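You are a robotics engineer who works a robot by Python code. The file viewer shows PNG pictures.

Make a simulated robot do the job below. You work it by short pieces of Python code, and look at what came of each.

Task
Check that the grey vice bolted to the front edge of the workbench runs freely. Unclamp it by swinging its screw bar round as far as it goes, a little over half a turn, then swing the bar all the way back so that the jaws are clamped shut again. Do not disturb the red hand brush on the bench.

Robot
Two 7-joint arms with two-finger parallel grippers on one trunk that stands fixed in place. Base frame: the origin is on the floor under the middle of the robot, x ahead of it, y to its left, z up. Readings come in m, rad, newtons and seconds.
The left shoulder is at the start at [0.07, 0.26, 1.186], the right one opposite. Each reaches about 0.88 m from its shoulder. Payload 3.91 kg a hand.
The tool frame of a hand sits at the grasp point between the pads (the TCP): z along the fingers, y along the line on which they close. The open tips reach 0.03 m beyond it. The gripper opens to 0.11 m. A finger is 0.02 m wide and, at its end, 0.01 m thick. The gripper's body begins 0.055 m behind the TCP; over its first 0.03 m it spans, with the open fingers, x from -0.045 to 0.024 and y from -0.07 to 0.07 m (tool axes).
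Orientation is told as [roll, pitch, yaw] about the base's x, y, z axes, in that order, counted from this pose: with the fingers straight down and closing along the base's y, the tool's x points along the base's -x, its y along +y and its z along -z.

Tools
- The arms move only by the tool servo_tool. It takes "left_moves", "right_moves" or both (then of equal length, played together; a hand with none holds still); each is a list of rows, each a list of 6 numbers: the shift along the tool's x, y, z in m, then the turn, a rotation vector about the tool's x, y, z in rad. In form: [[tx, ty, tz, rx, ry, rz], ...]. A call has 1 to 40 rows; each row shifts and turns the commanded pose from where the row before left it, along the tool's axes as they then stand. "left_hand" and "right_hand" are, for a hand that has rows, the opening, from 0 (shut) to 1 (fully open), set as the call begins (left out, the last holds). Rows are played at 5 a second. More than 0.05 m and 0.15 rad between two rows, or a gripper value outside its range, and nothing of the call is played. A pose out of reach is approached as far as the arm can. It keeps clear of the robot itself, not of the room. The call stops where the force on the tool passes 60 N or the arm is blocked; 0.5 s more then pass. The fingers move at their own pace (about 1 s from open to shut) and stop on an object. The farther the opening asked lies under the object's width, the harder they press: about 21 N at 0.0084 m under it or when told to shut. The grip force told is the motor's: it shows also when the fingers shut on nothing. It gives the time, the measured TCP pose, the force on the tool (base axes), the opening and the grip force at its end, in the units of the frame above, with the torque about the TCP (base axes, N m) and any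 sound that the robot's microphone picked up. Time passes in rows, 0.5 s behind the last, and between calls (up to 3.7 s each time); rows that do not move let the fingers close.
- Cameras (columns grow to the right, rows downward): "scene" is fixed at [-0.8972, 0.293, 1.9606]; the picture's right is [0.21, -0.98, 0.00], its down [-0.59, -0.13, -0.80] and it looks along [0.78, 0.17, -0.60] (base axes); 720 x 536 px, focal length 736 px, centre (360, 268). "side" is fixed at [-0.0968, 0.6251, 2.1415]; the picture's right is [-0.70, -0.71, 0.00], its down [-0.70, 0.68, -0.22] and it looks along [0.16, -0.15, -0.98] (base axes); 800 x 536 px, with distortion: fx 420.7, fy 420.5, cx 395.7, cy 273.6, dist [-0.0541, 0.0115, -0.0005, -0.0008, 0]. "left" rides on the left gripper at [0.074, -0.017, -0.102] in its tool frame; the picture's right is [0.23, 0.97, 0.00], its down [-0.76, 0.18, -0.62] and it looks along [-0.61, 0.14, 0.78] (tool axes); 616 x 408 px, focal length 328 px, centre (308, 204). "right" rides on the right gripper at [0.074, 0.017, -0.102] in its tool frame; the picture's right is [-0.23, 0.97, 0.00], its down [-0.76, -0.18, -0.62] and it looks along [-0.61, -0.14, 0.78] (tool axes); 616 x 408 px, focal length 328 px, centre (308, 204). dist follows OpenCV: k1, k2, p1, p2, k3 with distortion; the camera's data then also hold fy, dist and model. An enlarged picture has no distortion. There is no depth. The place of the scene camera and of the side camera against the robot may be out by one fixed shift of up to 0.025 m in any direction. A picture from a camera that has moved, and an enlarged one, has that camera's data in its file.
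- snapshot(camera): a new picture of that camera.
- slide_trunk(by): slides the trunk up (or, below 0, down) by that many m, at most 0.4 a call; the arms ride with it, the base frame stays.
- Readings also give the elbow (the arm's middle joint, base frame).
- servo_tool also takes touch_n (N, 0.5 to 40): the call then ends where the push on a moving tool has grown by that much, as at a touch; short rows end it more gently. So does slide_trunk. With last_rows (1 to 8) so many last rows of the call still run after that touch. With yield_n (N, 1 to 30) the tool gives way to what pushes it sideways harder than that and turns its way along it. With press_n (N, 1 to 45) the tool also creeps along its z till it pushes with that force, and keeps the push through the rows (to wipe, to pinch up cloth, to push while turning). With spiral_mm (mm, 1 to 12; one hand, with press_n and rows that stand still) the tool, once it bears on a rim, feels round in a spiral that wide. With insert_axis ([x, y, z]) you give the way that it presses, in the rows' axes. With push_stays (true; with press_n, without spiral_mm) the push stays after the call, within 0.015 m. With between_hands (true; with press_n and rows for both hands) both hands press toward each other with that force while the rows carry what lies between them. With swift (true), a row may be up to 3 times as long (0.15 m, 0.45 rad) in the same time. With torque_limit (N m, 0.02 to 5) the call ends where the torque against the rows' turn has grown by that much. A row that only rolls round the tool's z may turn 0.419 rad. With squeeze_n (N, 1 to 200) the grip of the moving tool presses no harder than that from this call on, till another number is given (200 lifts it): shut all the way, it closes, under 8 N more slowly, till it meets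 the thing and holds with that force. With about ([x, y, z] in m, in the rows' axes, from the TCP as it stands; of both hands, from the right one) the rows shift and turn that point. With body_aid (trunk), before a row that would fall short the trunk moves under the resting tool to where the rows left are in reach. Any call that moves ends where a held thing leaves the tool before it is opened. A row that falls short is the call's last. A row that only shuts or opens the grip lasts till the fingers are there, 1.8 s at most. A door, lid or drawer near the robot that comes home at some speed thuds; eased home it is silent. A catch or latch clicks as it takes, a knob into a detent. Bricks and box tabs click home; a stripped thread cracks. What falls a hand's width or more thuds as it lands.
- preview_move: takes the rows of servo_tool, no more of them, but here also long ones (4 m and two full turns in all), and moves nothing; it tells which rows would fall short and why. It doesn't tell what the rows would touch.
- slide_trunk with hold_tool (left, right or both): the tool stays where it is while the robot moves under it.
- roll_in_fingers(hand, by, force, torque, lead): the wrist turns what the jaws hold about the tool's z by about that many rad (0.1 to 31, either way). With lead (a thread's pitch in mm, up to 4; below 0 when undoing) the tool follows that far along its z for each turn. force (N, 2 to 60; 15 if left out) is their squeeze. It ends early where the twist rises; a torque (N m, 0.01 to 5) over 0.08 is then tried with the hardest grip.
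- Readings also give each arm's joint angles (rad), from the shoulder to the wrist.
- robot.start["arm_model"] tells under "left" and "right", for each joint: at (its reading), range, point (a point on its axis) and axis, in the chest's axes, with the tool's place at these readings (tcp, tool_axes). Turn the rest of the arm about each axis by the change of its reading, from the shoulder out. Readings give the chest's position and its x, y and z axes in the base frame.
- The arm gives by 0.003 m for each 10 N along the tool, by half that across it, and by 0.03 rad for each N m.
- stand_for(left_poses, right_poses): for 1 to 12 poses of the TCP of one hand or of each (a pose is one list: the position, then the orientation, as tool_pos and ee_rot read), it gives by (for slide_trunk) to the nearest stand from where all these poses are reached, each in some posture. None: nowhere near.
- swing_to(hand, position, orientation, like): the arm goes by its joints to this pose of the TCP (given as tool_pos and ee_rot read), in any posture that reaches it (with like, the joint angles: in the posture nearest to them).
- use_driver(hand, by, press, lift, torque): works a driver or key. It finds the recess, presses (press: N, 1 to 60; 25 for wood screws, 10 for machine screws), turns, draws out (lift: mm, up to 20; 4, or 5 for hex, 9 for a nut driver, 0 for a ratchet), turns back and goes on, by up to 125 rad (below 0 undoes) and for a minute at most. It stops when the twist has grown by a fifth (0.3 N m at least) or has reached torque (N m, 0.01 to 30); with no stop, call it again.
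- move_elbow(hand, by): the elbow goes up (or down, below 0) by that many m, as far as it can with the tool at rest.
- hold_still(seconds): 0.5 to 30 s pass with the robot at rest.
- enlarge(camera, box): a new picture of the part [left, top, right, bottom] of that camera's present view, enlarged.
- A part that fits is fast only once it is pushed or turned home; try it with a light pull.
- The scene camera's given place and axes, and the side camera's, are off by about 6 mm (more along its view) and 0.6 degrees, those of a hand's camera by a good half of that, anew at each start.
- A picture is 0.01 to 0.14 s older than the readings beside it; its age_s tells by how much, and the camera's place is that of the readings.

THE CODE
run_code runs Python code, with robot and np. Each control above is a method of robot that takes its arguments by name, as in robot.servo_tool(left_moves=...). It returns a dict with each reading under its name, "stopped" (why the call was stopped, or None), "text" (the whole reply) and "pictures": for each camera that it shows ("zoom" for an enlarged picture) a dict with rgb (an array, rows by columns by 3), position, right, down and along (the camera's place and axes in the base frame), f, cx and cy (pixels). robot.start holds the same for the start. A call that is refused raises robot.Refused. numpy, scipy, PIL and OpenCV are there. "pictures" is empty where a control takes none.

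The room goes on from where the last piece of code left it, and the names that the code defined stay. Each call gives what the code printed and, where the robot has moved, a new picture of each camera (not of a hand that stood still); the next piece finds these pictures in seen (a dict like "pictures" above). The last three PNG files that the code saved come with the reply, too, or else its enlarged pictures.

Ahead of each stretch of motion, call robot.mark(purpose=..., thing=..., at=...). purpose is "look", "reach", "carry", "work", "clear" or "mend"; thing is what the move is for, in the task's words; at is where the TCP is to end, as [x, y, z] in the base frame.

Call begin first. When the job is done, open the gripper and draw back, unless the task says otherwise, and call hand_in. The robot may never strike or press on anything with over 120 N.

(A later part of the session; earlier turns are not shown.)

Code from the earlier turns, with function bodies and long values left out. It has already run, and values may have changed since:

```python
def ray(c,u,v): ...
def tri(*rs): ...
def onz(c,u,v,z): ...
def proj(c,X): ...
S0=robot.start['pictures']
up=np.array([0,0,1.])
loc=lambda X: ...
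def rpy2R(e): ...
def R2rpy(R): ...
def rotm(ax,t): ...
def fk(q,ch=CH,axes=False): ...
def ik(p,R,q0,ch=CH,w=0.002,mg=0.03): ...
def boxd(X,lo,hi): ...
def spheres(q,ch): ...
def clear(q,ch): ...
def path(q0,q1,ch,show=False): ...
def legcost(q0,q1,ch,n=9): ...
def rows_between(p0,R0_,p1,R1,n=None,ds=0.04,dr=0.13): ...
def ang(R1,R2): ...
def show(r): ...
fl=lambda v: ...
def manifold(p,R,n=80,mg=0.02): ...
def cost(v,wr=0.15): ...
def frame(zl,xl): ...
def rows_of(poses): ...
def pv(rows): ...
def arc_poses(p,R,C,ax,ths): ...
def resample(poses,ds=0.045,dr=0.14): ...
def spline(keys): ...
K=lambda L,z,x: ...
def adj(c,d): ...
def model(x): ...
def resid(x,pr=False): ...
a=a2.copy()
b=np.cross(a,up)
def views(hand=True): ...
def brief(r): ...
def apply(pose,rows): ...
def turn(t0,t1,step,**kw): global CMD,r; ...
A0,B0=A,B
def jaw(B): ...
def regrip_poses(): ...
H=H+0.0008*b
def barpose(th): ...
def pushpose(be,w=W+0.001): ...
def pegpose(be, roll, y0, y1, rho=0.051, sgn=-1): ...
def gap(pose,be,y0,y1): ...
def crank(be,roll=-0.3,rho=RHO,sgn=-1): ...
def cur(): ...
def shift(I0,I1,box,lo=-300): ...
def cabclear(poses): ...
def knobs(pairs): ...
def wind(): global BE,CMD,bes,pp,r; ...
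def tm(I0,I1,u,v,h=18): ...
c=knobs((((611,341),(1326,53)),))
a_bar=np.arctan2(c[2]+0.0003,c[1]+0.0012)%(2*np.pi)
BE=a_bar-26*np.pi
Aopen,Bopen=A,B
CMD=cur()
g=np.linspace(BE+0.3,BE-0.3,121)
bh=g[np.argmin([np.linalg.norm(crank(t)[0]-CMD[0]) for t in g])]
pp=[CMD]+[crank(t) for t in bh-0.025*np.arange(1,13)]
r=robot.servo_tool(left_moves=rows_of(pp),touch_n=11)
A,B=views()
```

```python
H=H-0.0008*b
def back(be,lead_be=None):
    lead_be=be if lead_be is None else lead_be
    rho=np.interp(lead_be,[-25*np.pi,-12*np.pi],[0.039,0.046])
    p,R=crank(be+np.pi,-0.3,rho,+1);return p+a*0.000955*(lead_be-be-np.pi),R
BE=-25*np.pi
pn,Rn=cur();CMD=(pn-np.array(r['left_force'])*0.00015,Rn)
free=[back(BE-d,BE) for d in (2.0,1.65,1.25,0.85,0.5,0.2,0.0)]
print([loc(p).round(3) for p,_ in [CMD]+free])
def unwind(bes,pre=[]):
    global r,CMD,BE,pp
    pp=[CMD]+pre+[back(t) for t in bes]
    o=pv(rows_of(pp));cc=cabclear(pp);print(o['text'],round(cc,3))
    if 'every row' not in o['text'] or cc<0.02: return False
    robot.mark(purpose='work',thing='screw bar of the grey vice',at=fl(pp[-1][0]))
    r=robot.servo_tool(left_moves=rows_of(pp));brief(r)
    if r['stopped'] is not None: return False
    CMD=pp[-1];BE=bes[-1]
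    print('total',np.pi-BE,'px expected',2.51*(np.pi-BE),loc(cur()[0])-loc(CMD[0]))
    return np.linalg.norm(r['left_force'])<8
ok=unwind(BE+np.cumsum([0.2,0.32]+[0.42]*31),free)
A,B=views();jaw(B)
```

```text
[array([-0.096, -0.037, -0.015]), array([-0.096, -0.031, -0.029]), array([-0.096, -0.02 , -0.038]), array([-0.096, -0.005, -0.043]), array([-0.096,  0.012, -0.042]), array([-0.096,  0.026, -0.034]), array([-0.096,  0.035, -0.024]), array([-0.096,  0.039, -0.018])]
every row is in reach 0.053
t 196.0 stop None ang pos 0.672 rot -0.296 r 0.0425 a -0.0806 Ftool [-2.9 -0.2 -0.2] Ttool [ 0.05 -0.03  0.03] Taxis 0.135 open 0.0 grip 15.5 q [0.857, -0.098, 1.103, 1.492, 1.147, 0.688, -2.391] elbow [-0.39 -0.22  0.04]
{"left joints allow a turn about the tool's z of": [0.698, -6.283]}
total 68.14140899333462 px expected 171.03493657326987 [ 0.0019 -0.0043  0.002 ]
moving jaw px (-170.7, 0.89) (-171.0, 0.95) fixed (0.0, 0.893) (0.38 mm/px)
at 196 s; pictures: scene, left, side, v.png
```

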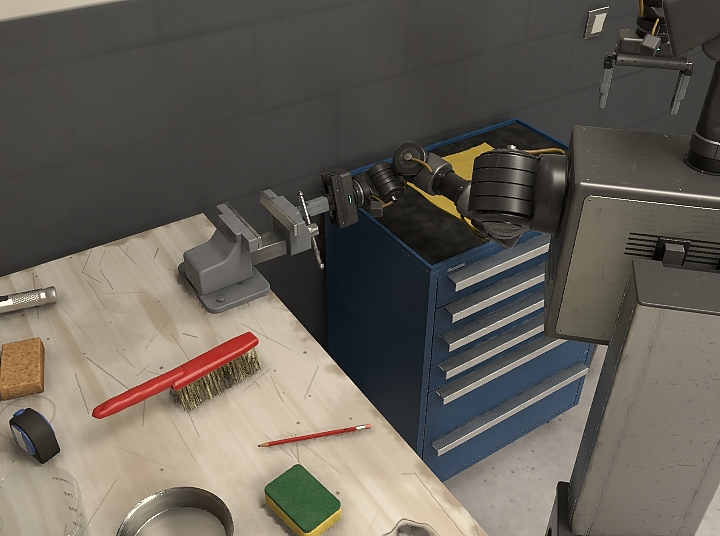

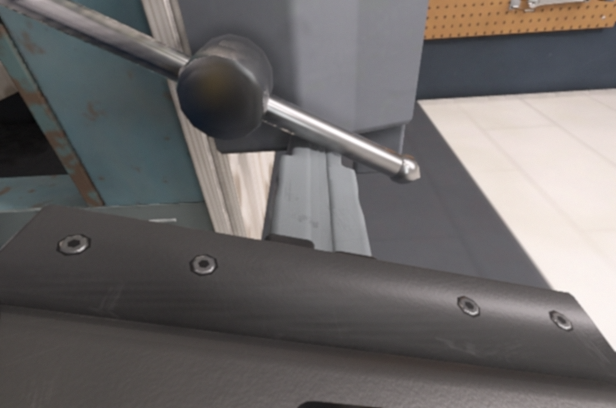

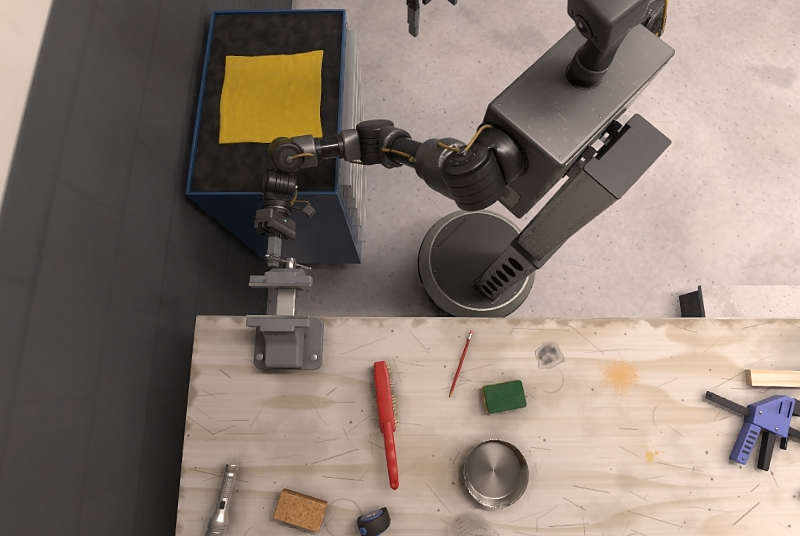

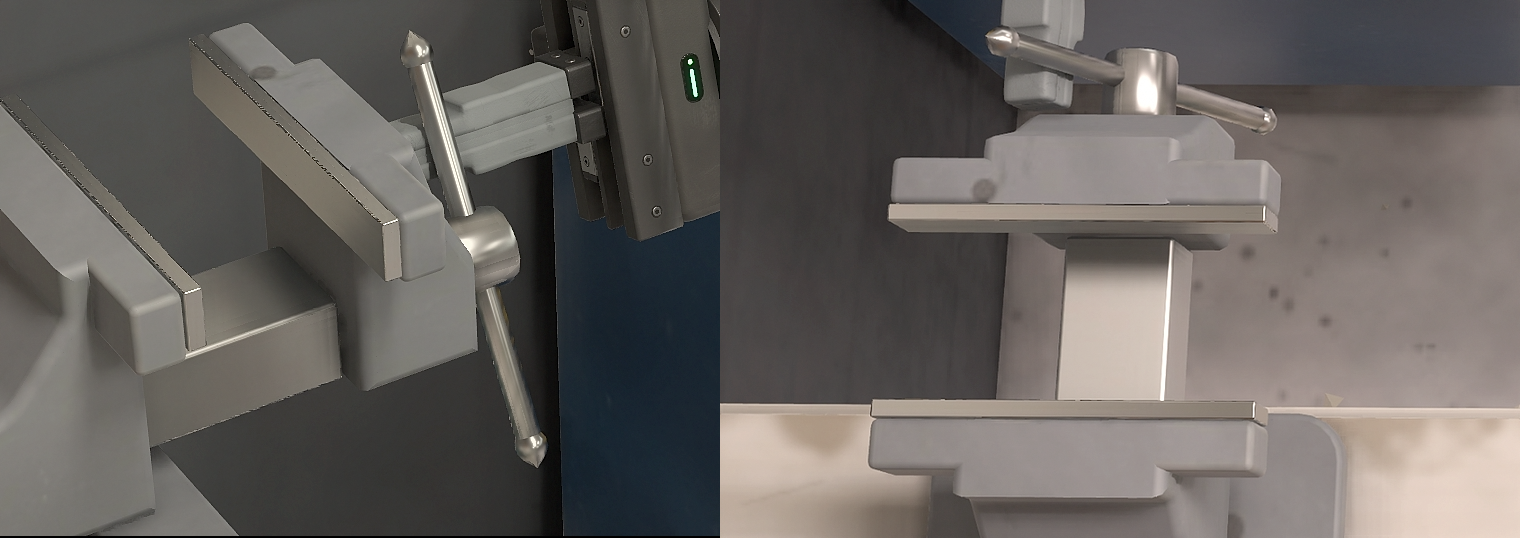

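```python
CMD=(CMD[0]+0.0015*a-0.003*b+0.0015*up,CMD[1])
allb=np.linspace(BE,np.pi-0.5,161)[1:]
for k in range(4):
    if not unwind(allb[40*k:40*k+40]): break
A,B=views();jaw(B)
```

```text
every row is in reach 0.056
t 204.8 stop None ang pos 4.919 rot -0.297 r 0.0488 a -0.0669 Ftool [ 0.  -0.5 -1. ] Ttool [ 0.03  0.   -0.01] Taxis -0.002 open 0.0 grip 15.0 q [0.759, -0.098, 1.178, 1.381, 1.189, 0.679, -2.173] elbow [-0.37 -0.23  0.  ]
{"left joints allow a turn about the tool's z of": [0.873, -6.109]}
total 51.23105674500097 px expected 128.58995242995243 [-0.0005  0.0003 -0.0007]
every row is in reach 0.061
t 214.0 stop None ang pos 2.977 rot -0.297 r 0.0514 a -0.0504 Ftool [4.5 1.7 0.3] Ttool [-0.01  0.04  0.02] Taxis 0.136 open 0.0 grip 15.4 q [0.602, -0.185, 0.965, 1.794, 1.239, 0.503, -2.429] elbow [-0.36 -0.29 -0.03]
{"left joints allow a turn about the tool's z of": [0.524, -5.76]}
total 34.320704496667304 px expected 86.14496828663492 [-0.0002 -0.0017  0.0011]
every row is in reach 0.069
t 223.3 stop None ang pos 1.095 rot -0.298 r 0.0500 a -0.0362 Ftool [-1.1  0.1 -0.4] Ttool [ 0.01 -0.04 -0.02] Taxis 0.031 open 0.0 grip 14.2 q [0.759, -0.037, 1.009, 1.618, 1.18, 0.531, -2.482] elbow [-0.36 -0.21  0.01]
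{"left joints allow a turn about the tool's z of": [0.524, -6.109]}
total 17.41035224833365 px expected 43.69998414331745 [-0.0021  0.0006  0.001 ]
every row is in reach 0.072
t 231.7 stop None ang pos -0.860 rot -0.299 r 0.0484 a -0.0176 Ftool [-1.1 -1.   0.8] Ttool [ 0.01 -0.    0.  ] Taxis 0.015 open 0.0 grip 14.9 q [0.7, 0.03, 1.091, 1.342, 1.246, 0.548, -2.18] elbow [-0.32 -0.21 -0.01]
{"left joints allow a turn about the tool's z of": [0.873, -6.283]}
total 0.5 px expected 1.255 [ 0.0004 -0.0006  0.0003]
moving jaw px (-1.3, 0.997) (-1.0, 0.989) fixed (0.0, 0.998) (0.38 mm/px)
at 232 s; pictures: scene, left, side, v.png
```

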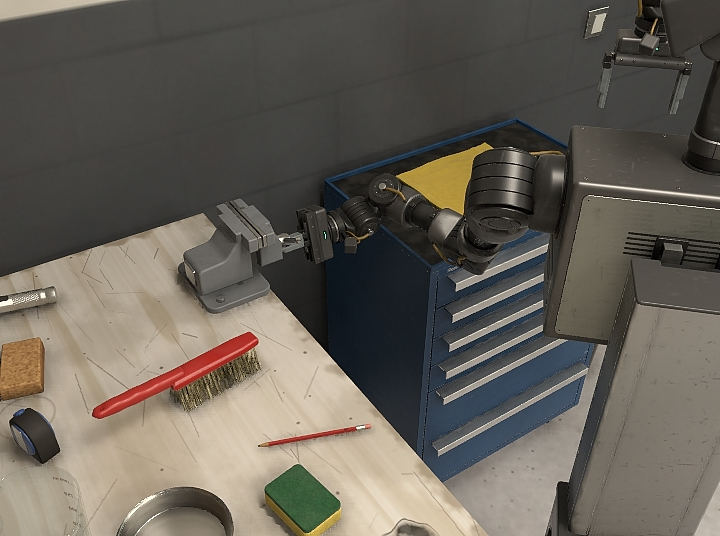

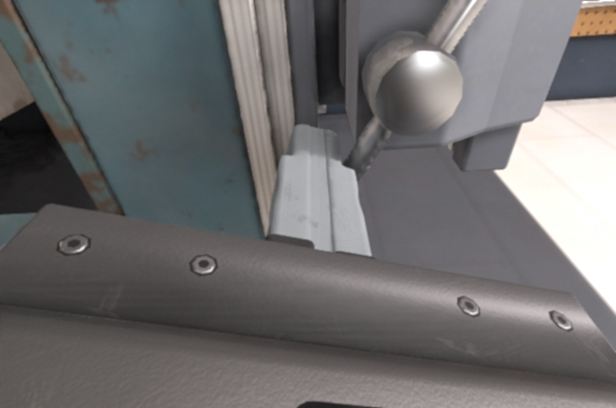

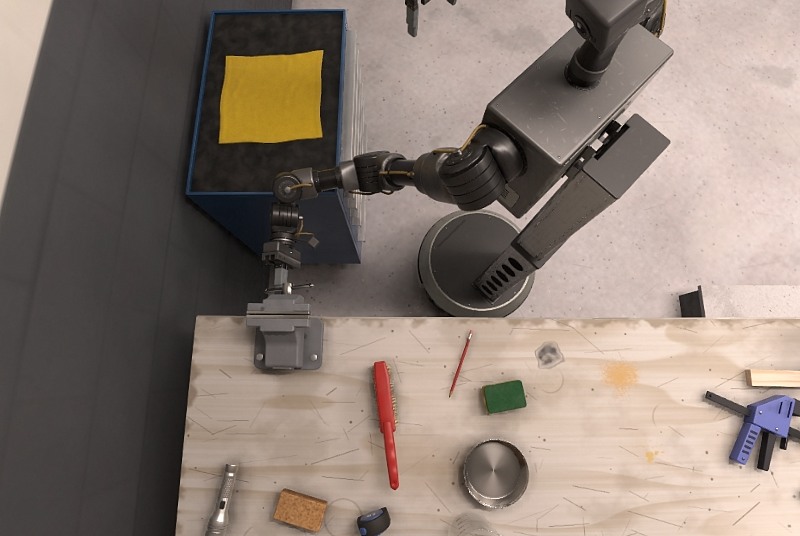

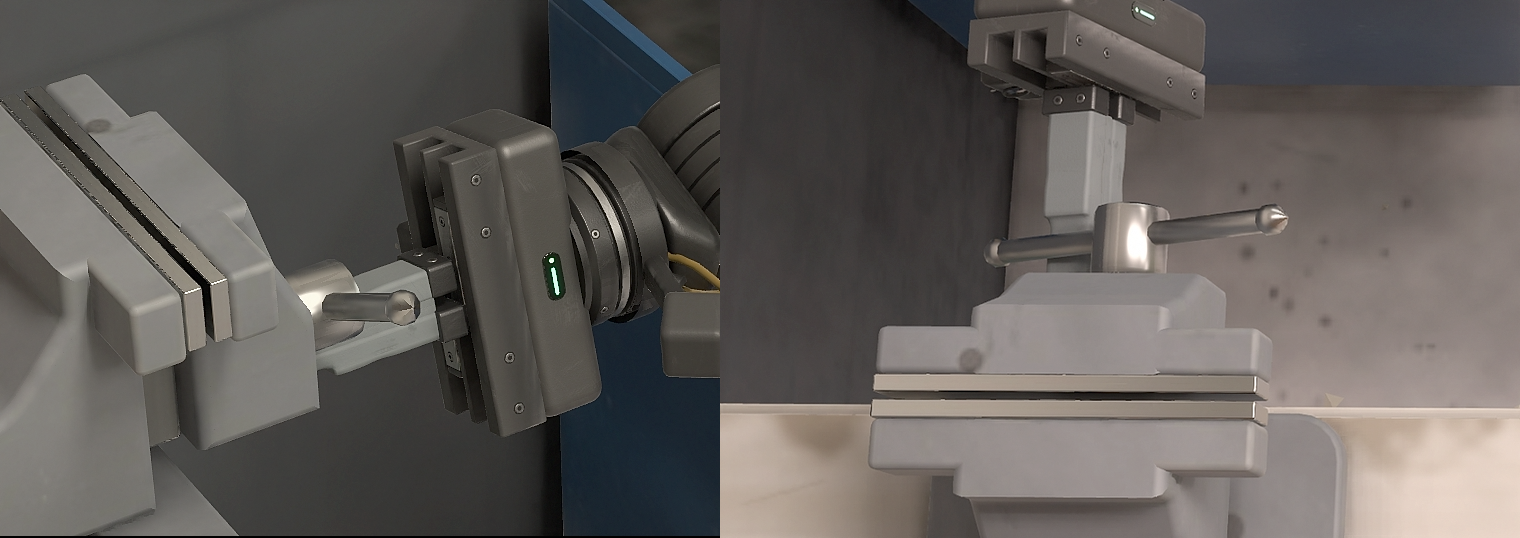

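```python
bes=BE+np.cumsum([0.1]*4+[0.06]+[0.035]*9);pp=[CMD]+[back(t) for t in bes]
robot.mark(purpose='work',thing='screw bar of the grey vice',at=fl(back(np.pi)[0]))
r=robot.servo_tool(left_moves=rows_of(pp),touch_n=16);brief(r)
A,B=views();jaw(B);print('knob vs start',tm(A0,A,423,411),tm(B0,B,597,238),tm(B0,B,222,237))
```

```text
t 234.9 stop stopped in row 13 (left hand): the force on the tool changed by as much as was asked; the commanded pose now lies on the row's line, as far along as the tool got ang pos -0.342 rot -0.299 r 0.0479 a -0.0174 Ftool [ 2.3 -7.  -1. ] Ttool [ 0.07  0.04 -0.11] Taxis 0.226 open 0.0 grip 14.8 q [0.742, 0.061, 1.068, 1.335, 1.258, 0.538, -2.225] elbow [-0.32 -0.19  0.01]
{"left joints allow a turn about the tool's z of": [0.873, -6.283], 'stopped in row 13 (left hand)': "the force on the tool changed by as much as was asked; the commanded pose now lies on the row's line, as far along as the tool got"}
moving jaw px (0.0, 1.0) (0.0, 1.0) fixed (0.0, 1.0) (0.38 mm/px)
knob vs start (0, 0, 0.99) (0, 0, 1.0) (0, 0, 0.98)
at 235 s; pictures: scene, left, side, v.png
```

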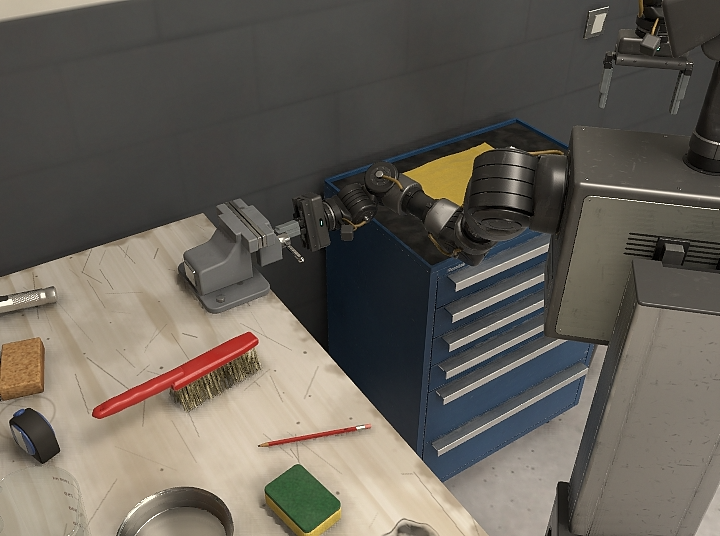

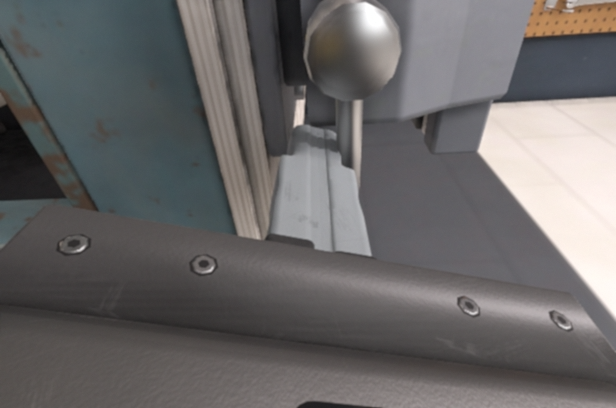

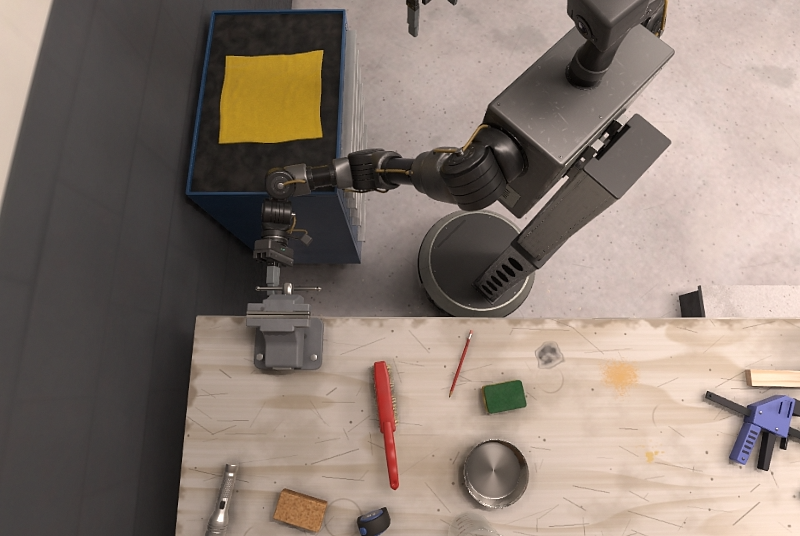

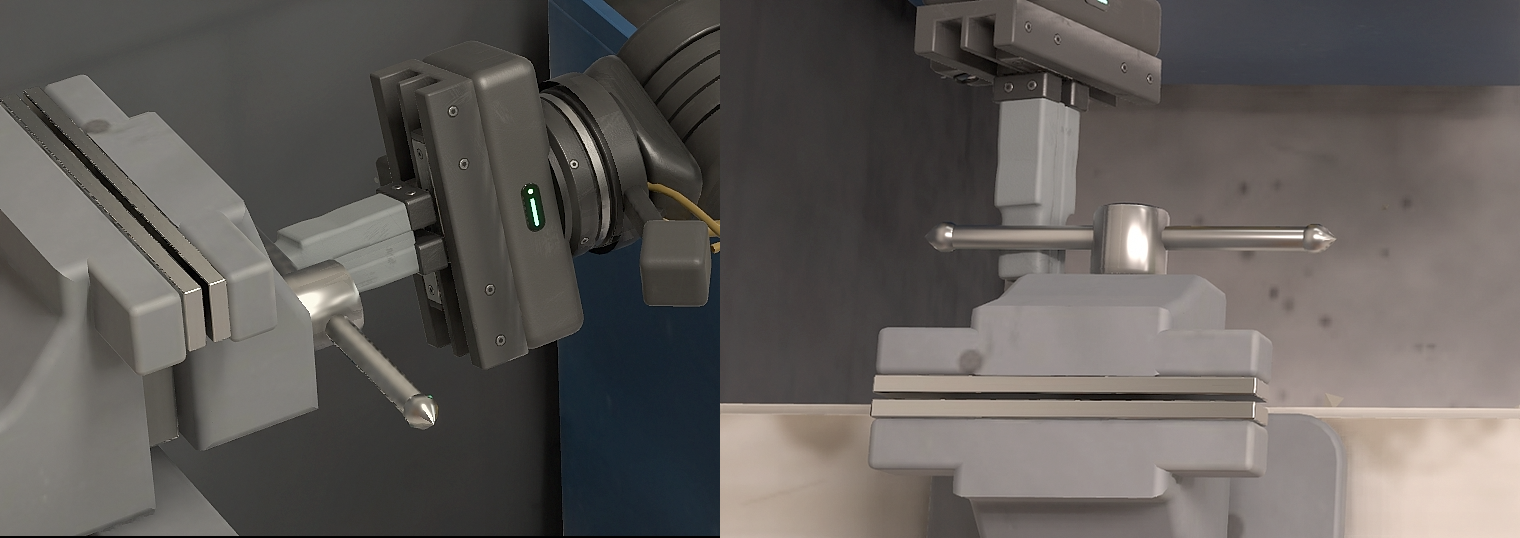

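```python
pn,Rn=cur()
w1=[(pn+d,Rn) for d in (0*a,-0.005*up-0.004*a,-0.007*up-0.022*a,-0.005*up-0.045*a)]
pe=pn-0.135*a+0.07*up+0.01*b
rest=rows_between(w1[-1][0],Rn,pe,Rn,n=5);o=pv(rows_of(w1)+rest);print(o['text'])
if 'every row' in o['text']:
    robot.mark(purpose='clear',thing='screw bar of the grey vice',at=fl(pe))
    r=robot.servo_tool(left_moves=rows_of(w1))
    r=robot.servo_tool(left_moves=rest,left_hand=1.0);show(r)
A,B=views();jaw(B);print('knob vs start',tm(A0,A,423,411),tm(B0,B,597,238),tm(B0,B,222,237))
Sn=robot.snapshot(camera='side')['pictures']['side']
for k,uv in {'brush head':(383,378),'brush handle':(393,475),'pencil':(462,362),'sponge':(503,397),'cloth':(228,60)}.items(): print(k,tm(S0['side'],Sn,*uv))
```

```text
every row is in reach
stopped None t 238.0
  left_tool_pos [0.3915, 0.6058, 1.1626]
  left_ee_rot [1.58, 0.298, 0.793]
  left_force [-0.5, 0.1, 0.1]
  left_wrist_torque [-0.01, 0.01, 0.03]
  left_opening 0.11
  left_grasp_force 0.2
  left_joint angles [1.021, -0.138, 1.14, 1.321, 1.213, 0.892, -2.309]
  left_elbow [0.3992, 0.2381, 1.1984]
  chest position [-0.0003, -0.0012, 1.3848]
moving jaw px (0.0, 1.0) (0.0, 0.999) fixed (0.0, 1.0) (0.38 mm/px)
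knob vs start (0, 0, 1.0) (0, 0, 1.0) (0, 0, 0.97)
brush head (0, 0, 1.0)
brush handle (0, 0, 1.0)
pencil (0, 0, 1.0)
sponge (0, 0, 1.0)
cloth (0, 0, 1.0)
at 238 s; pictures: scene, left, side, v.png
```

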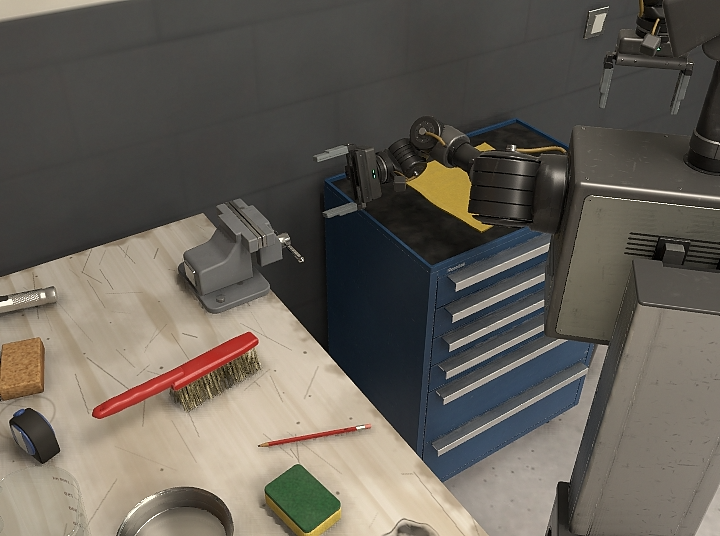

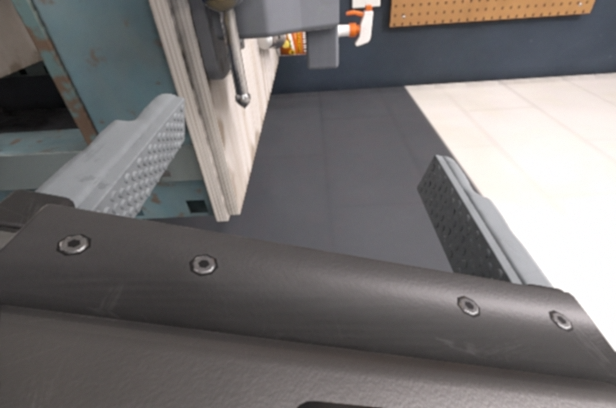

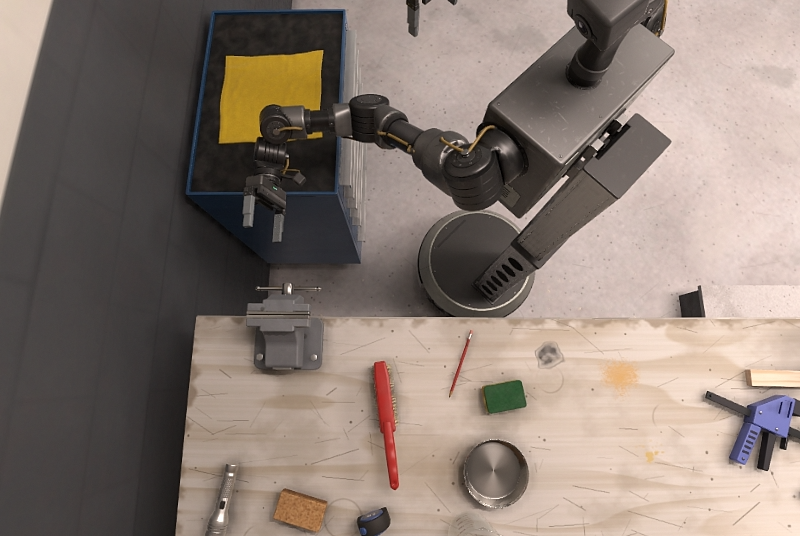

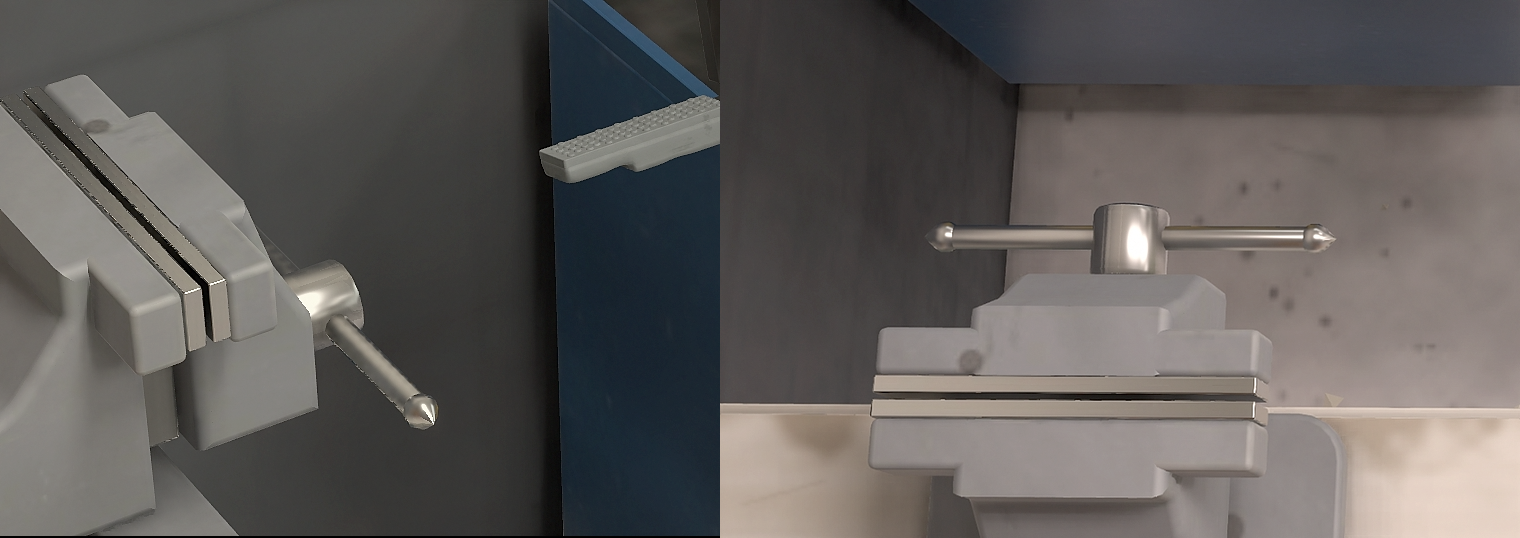

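Request:
hand_in()

```text
Handed in.
```

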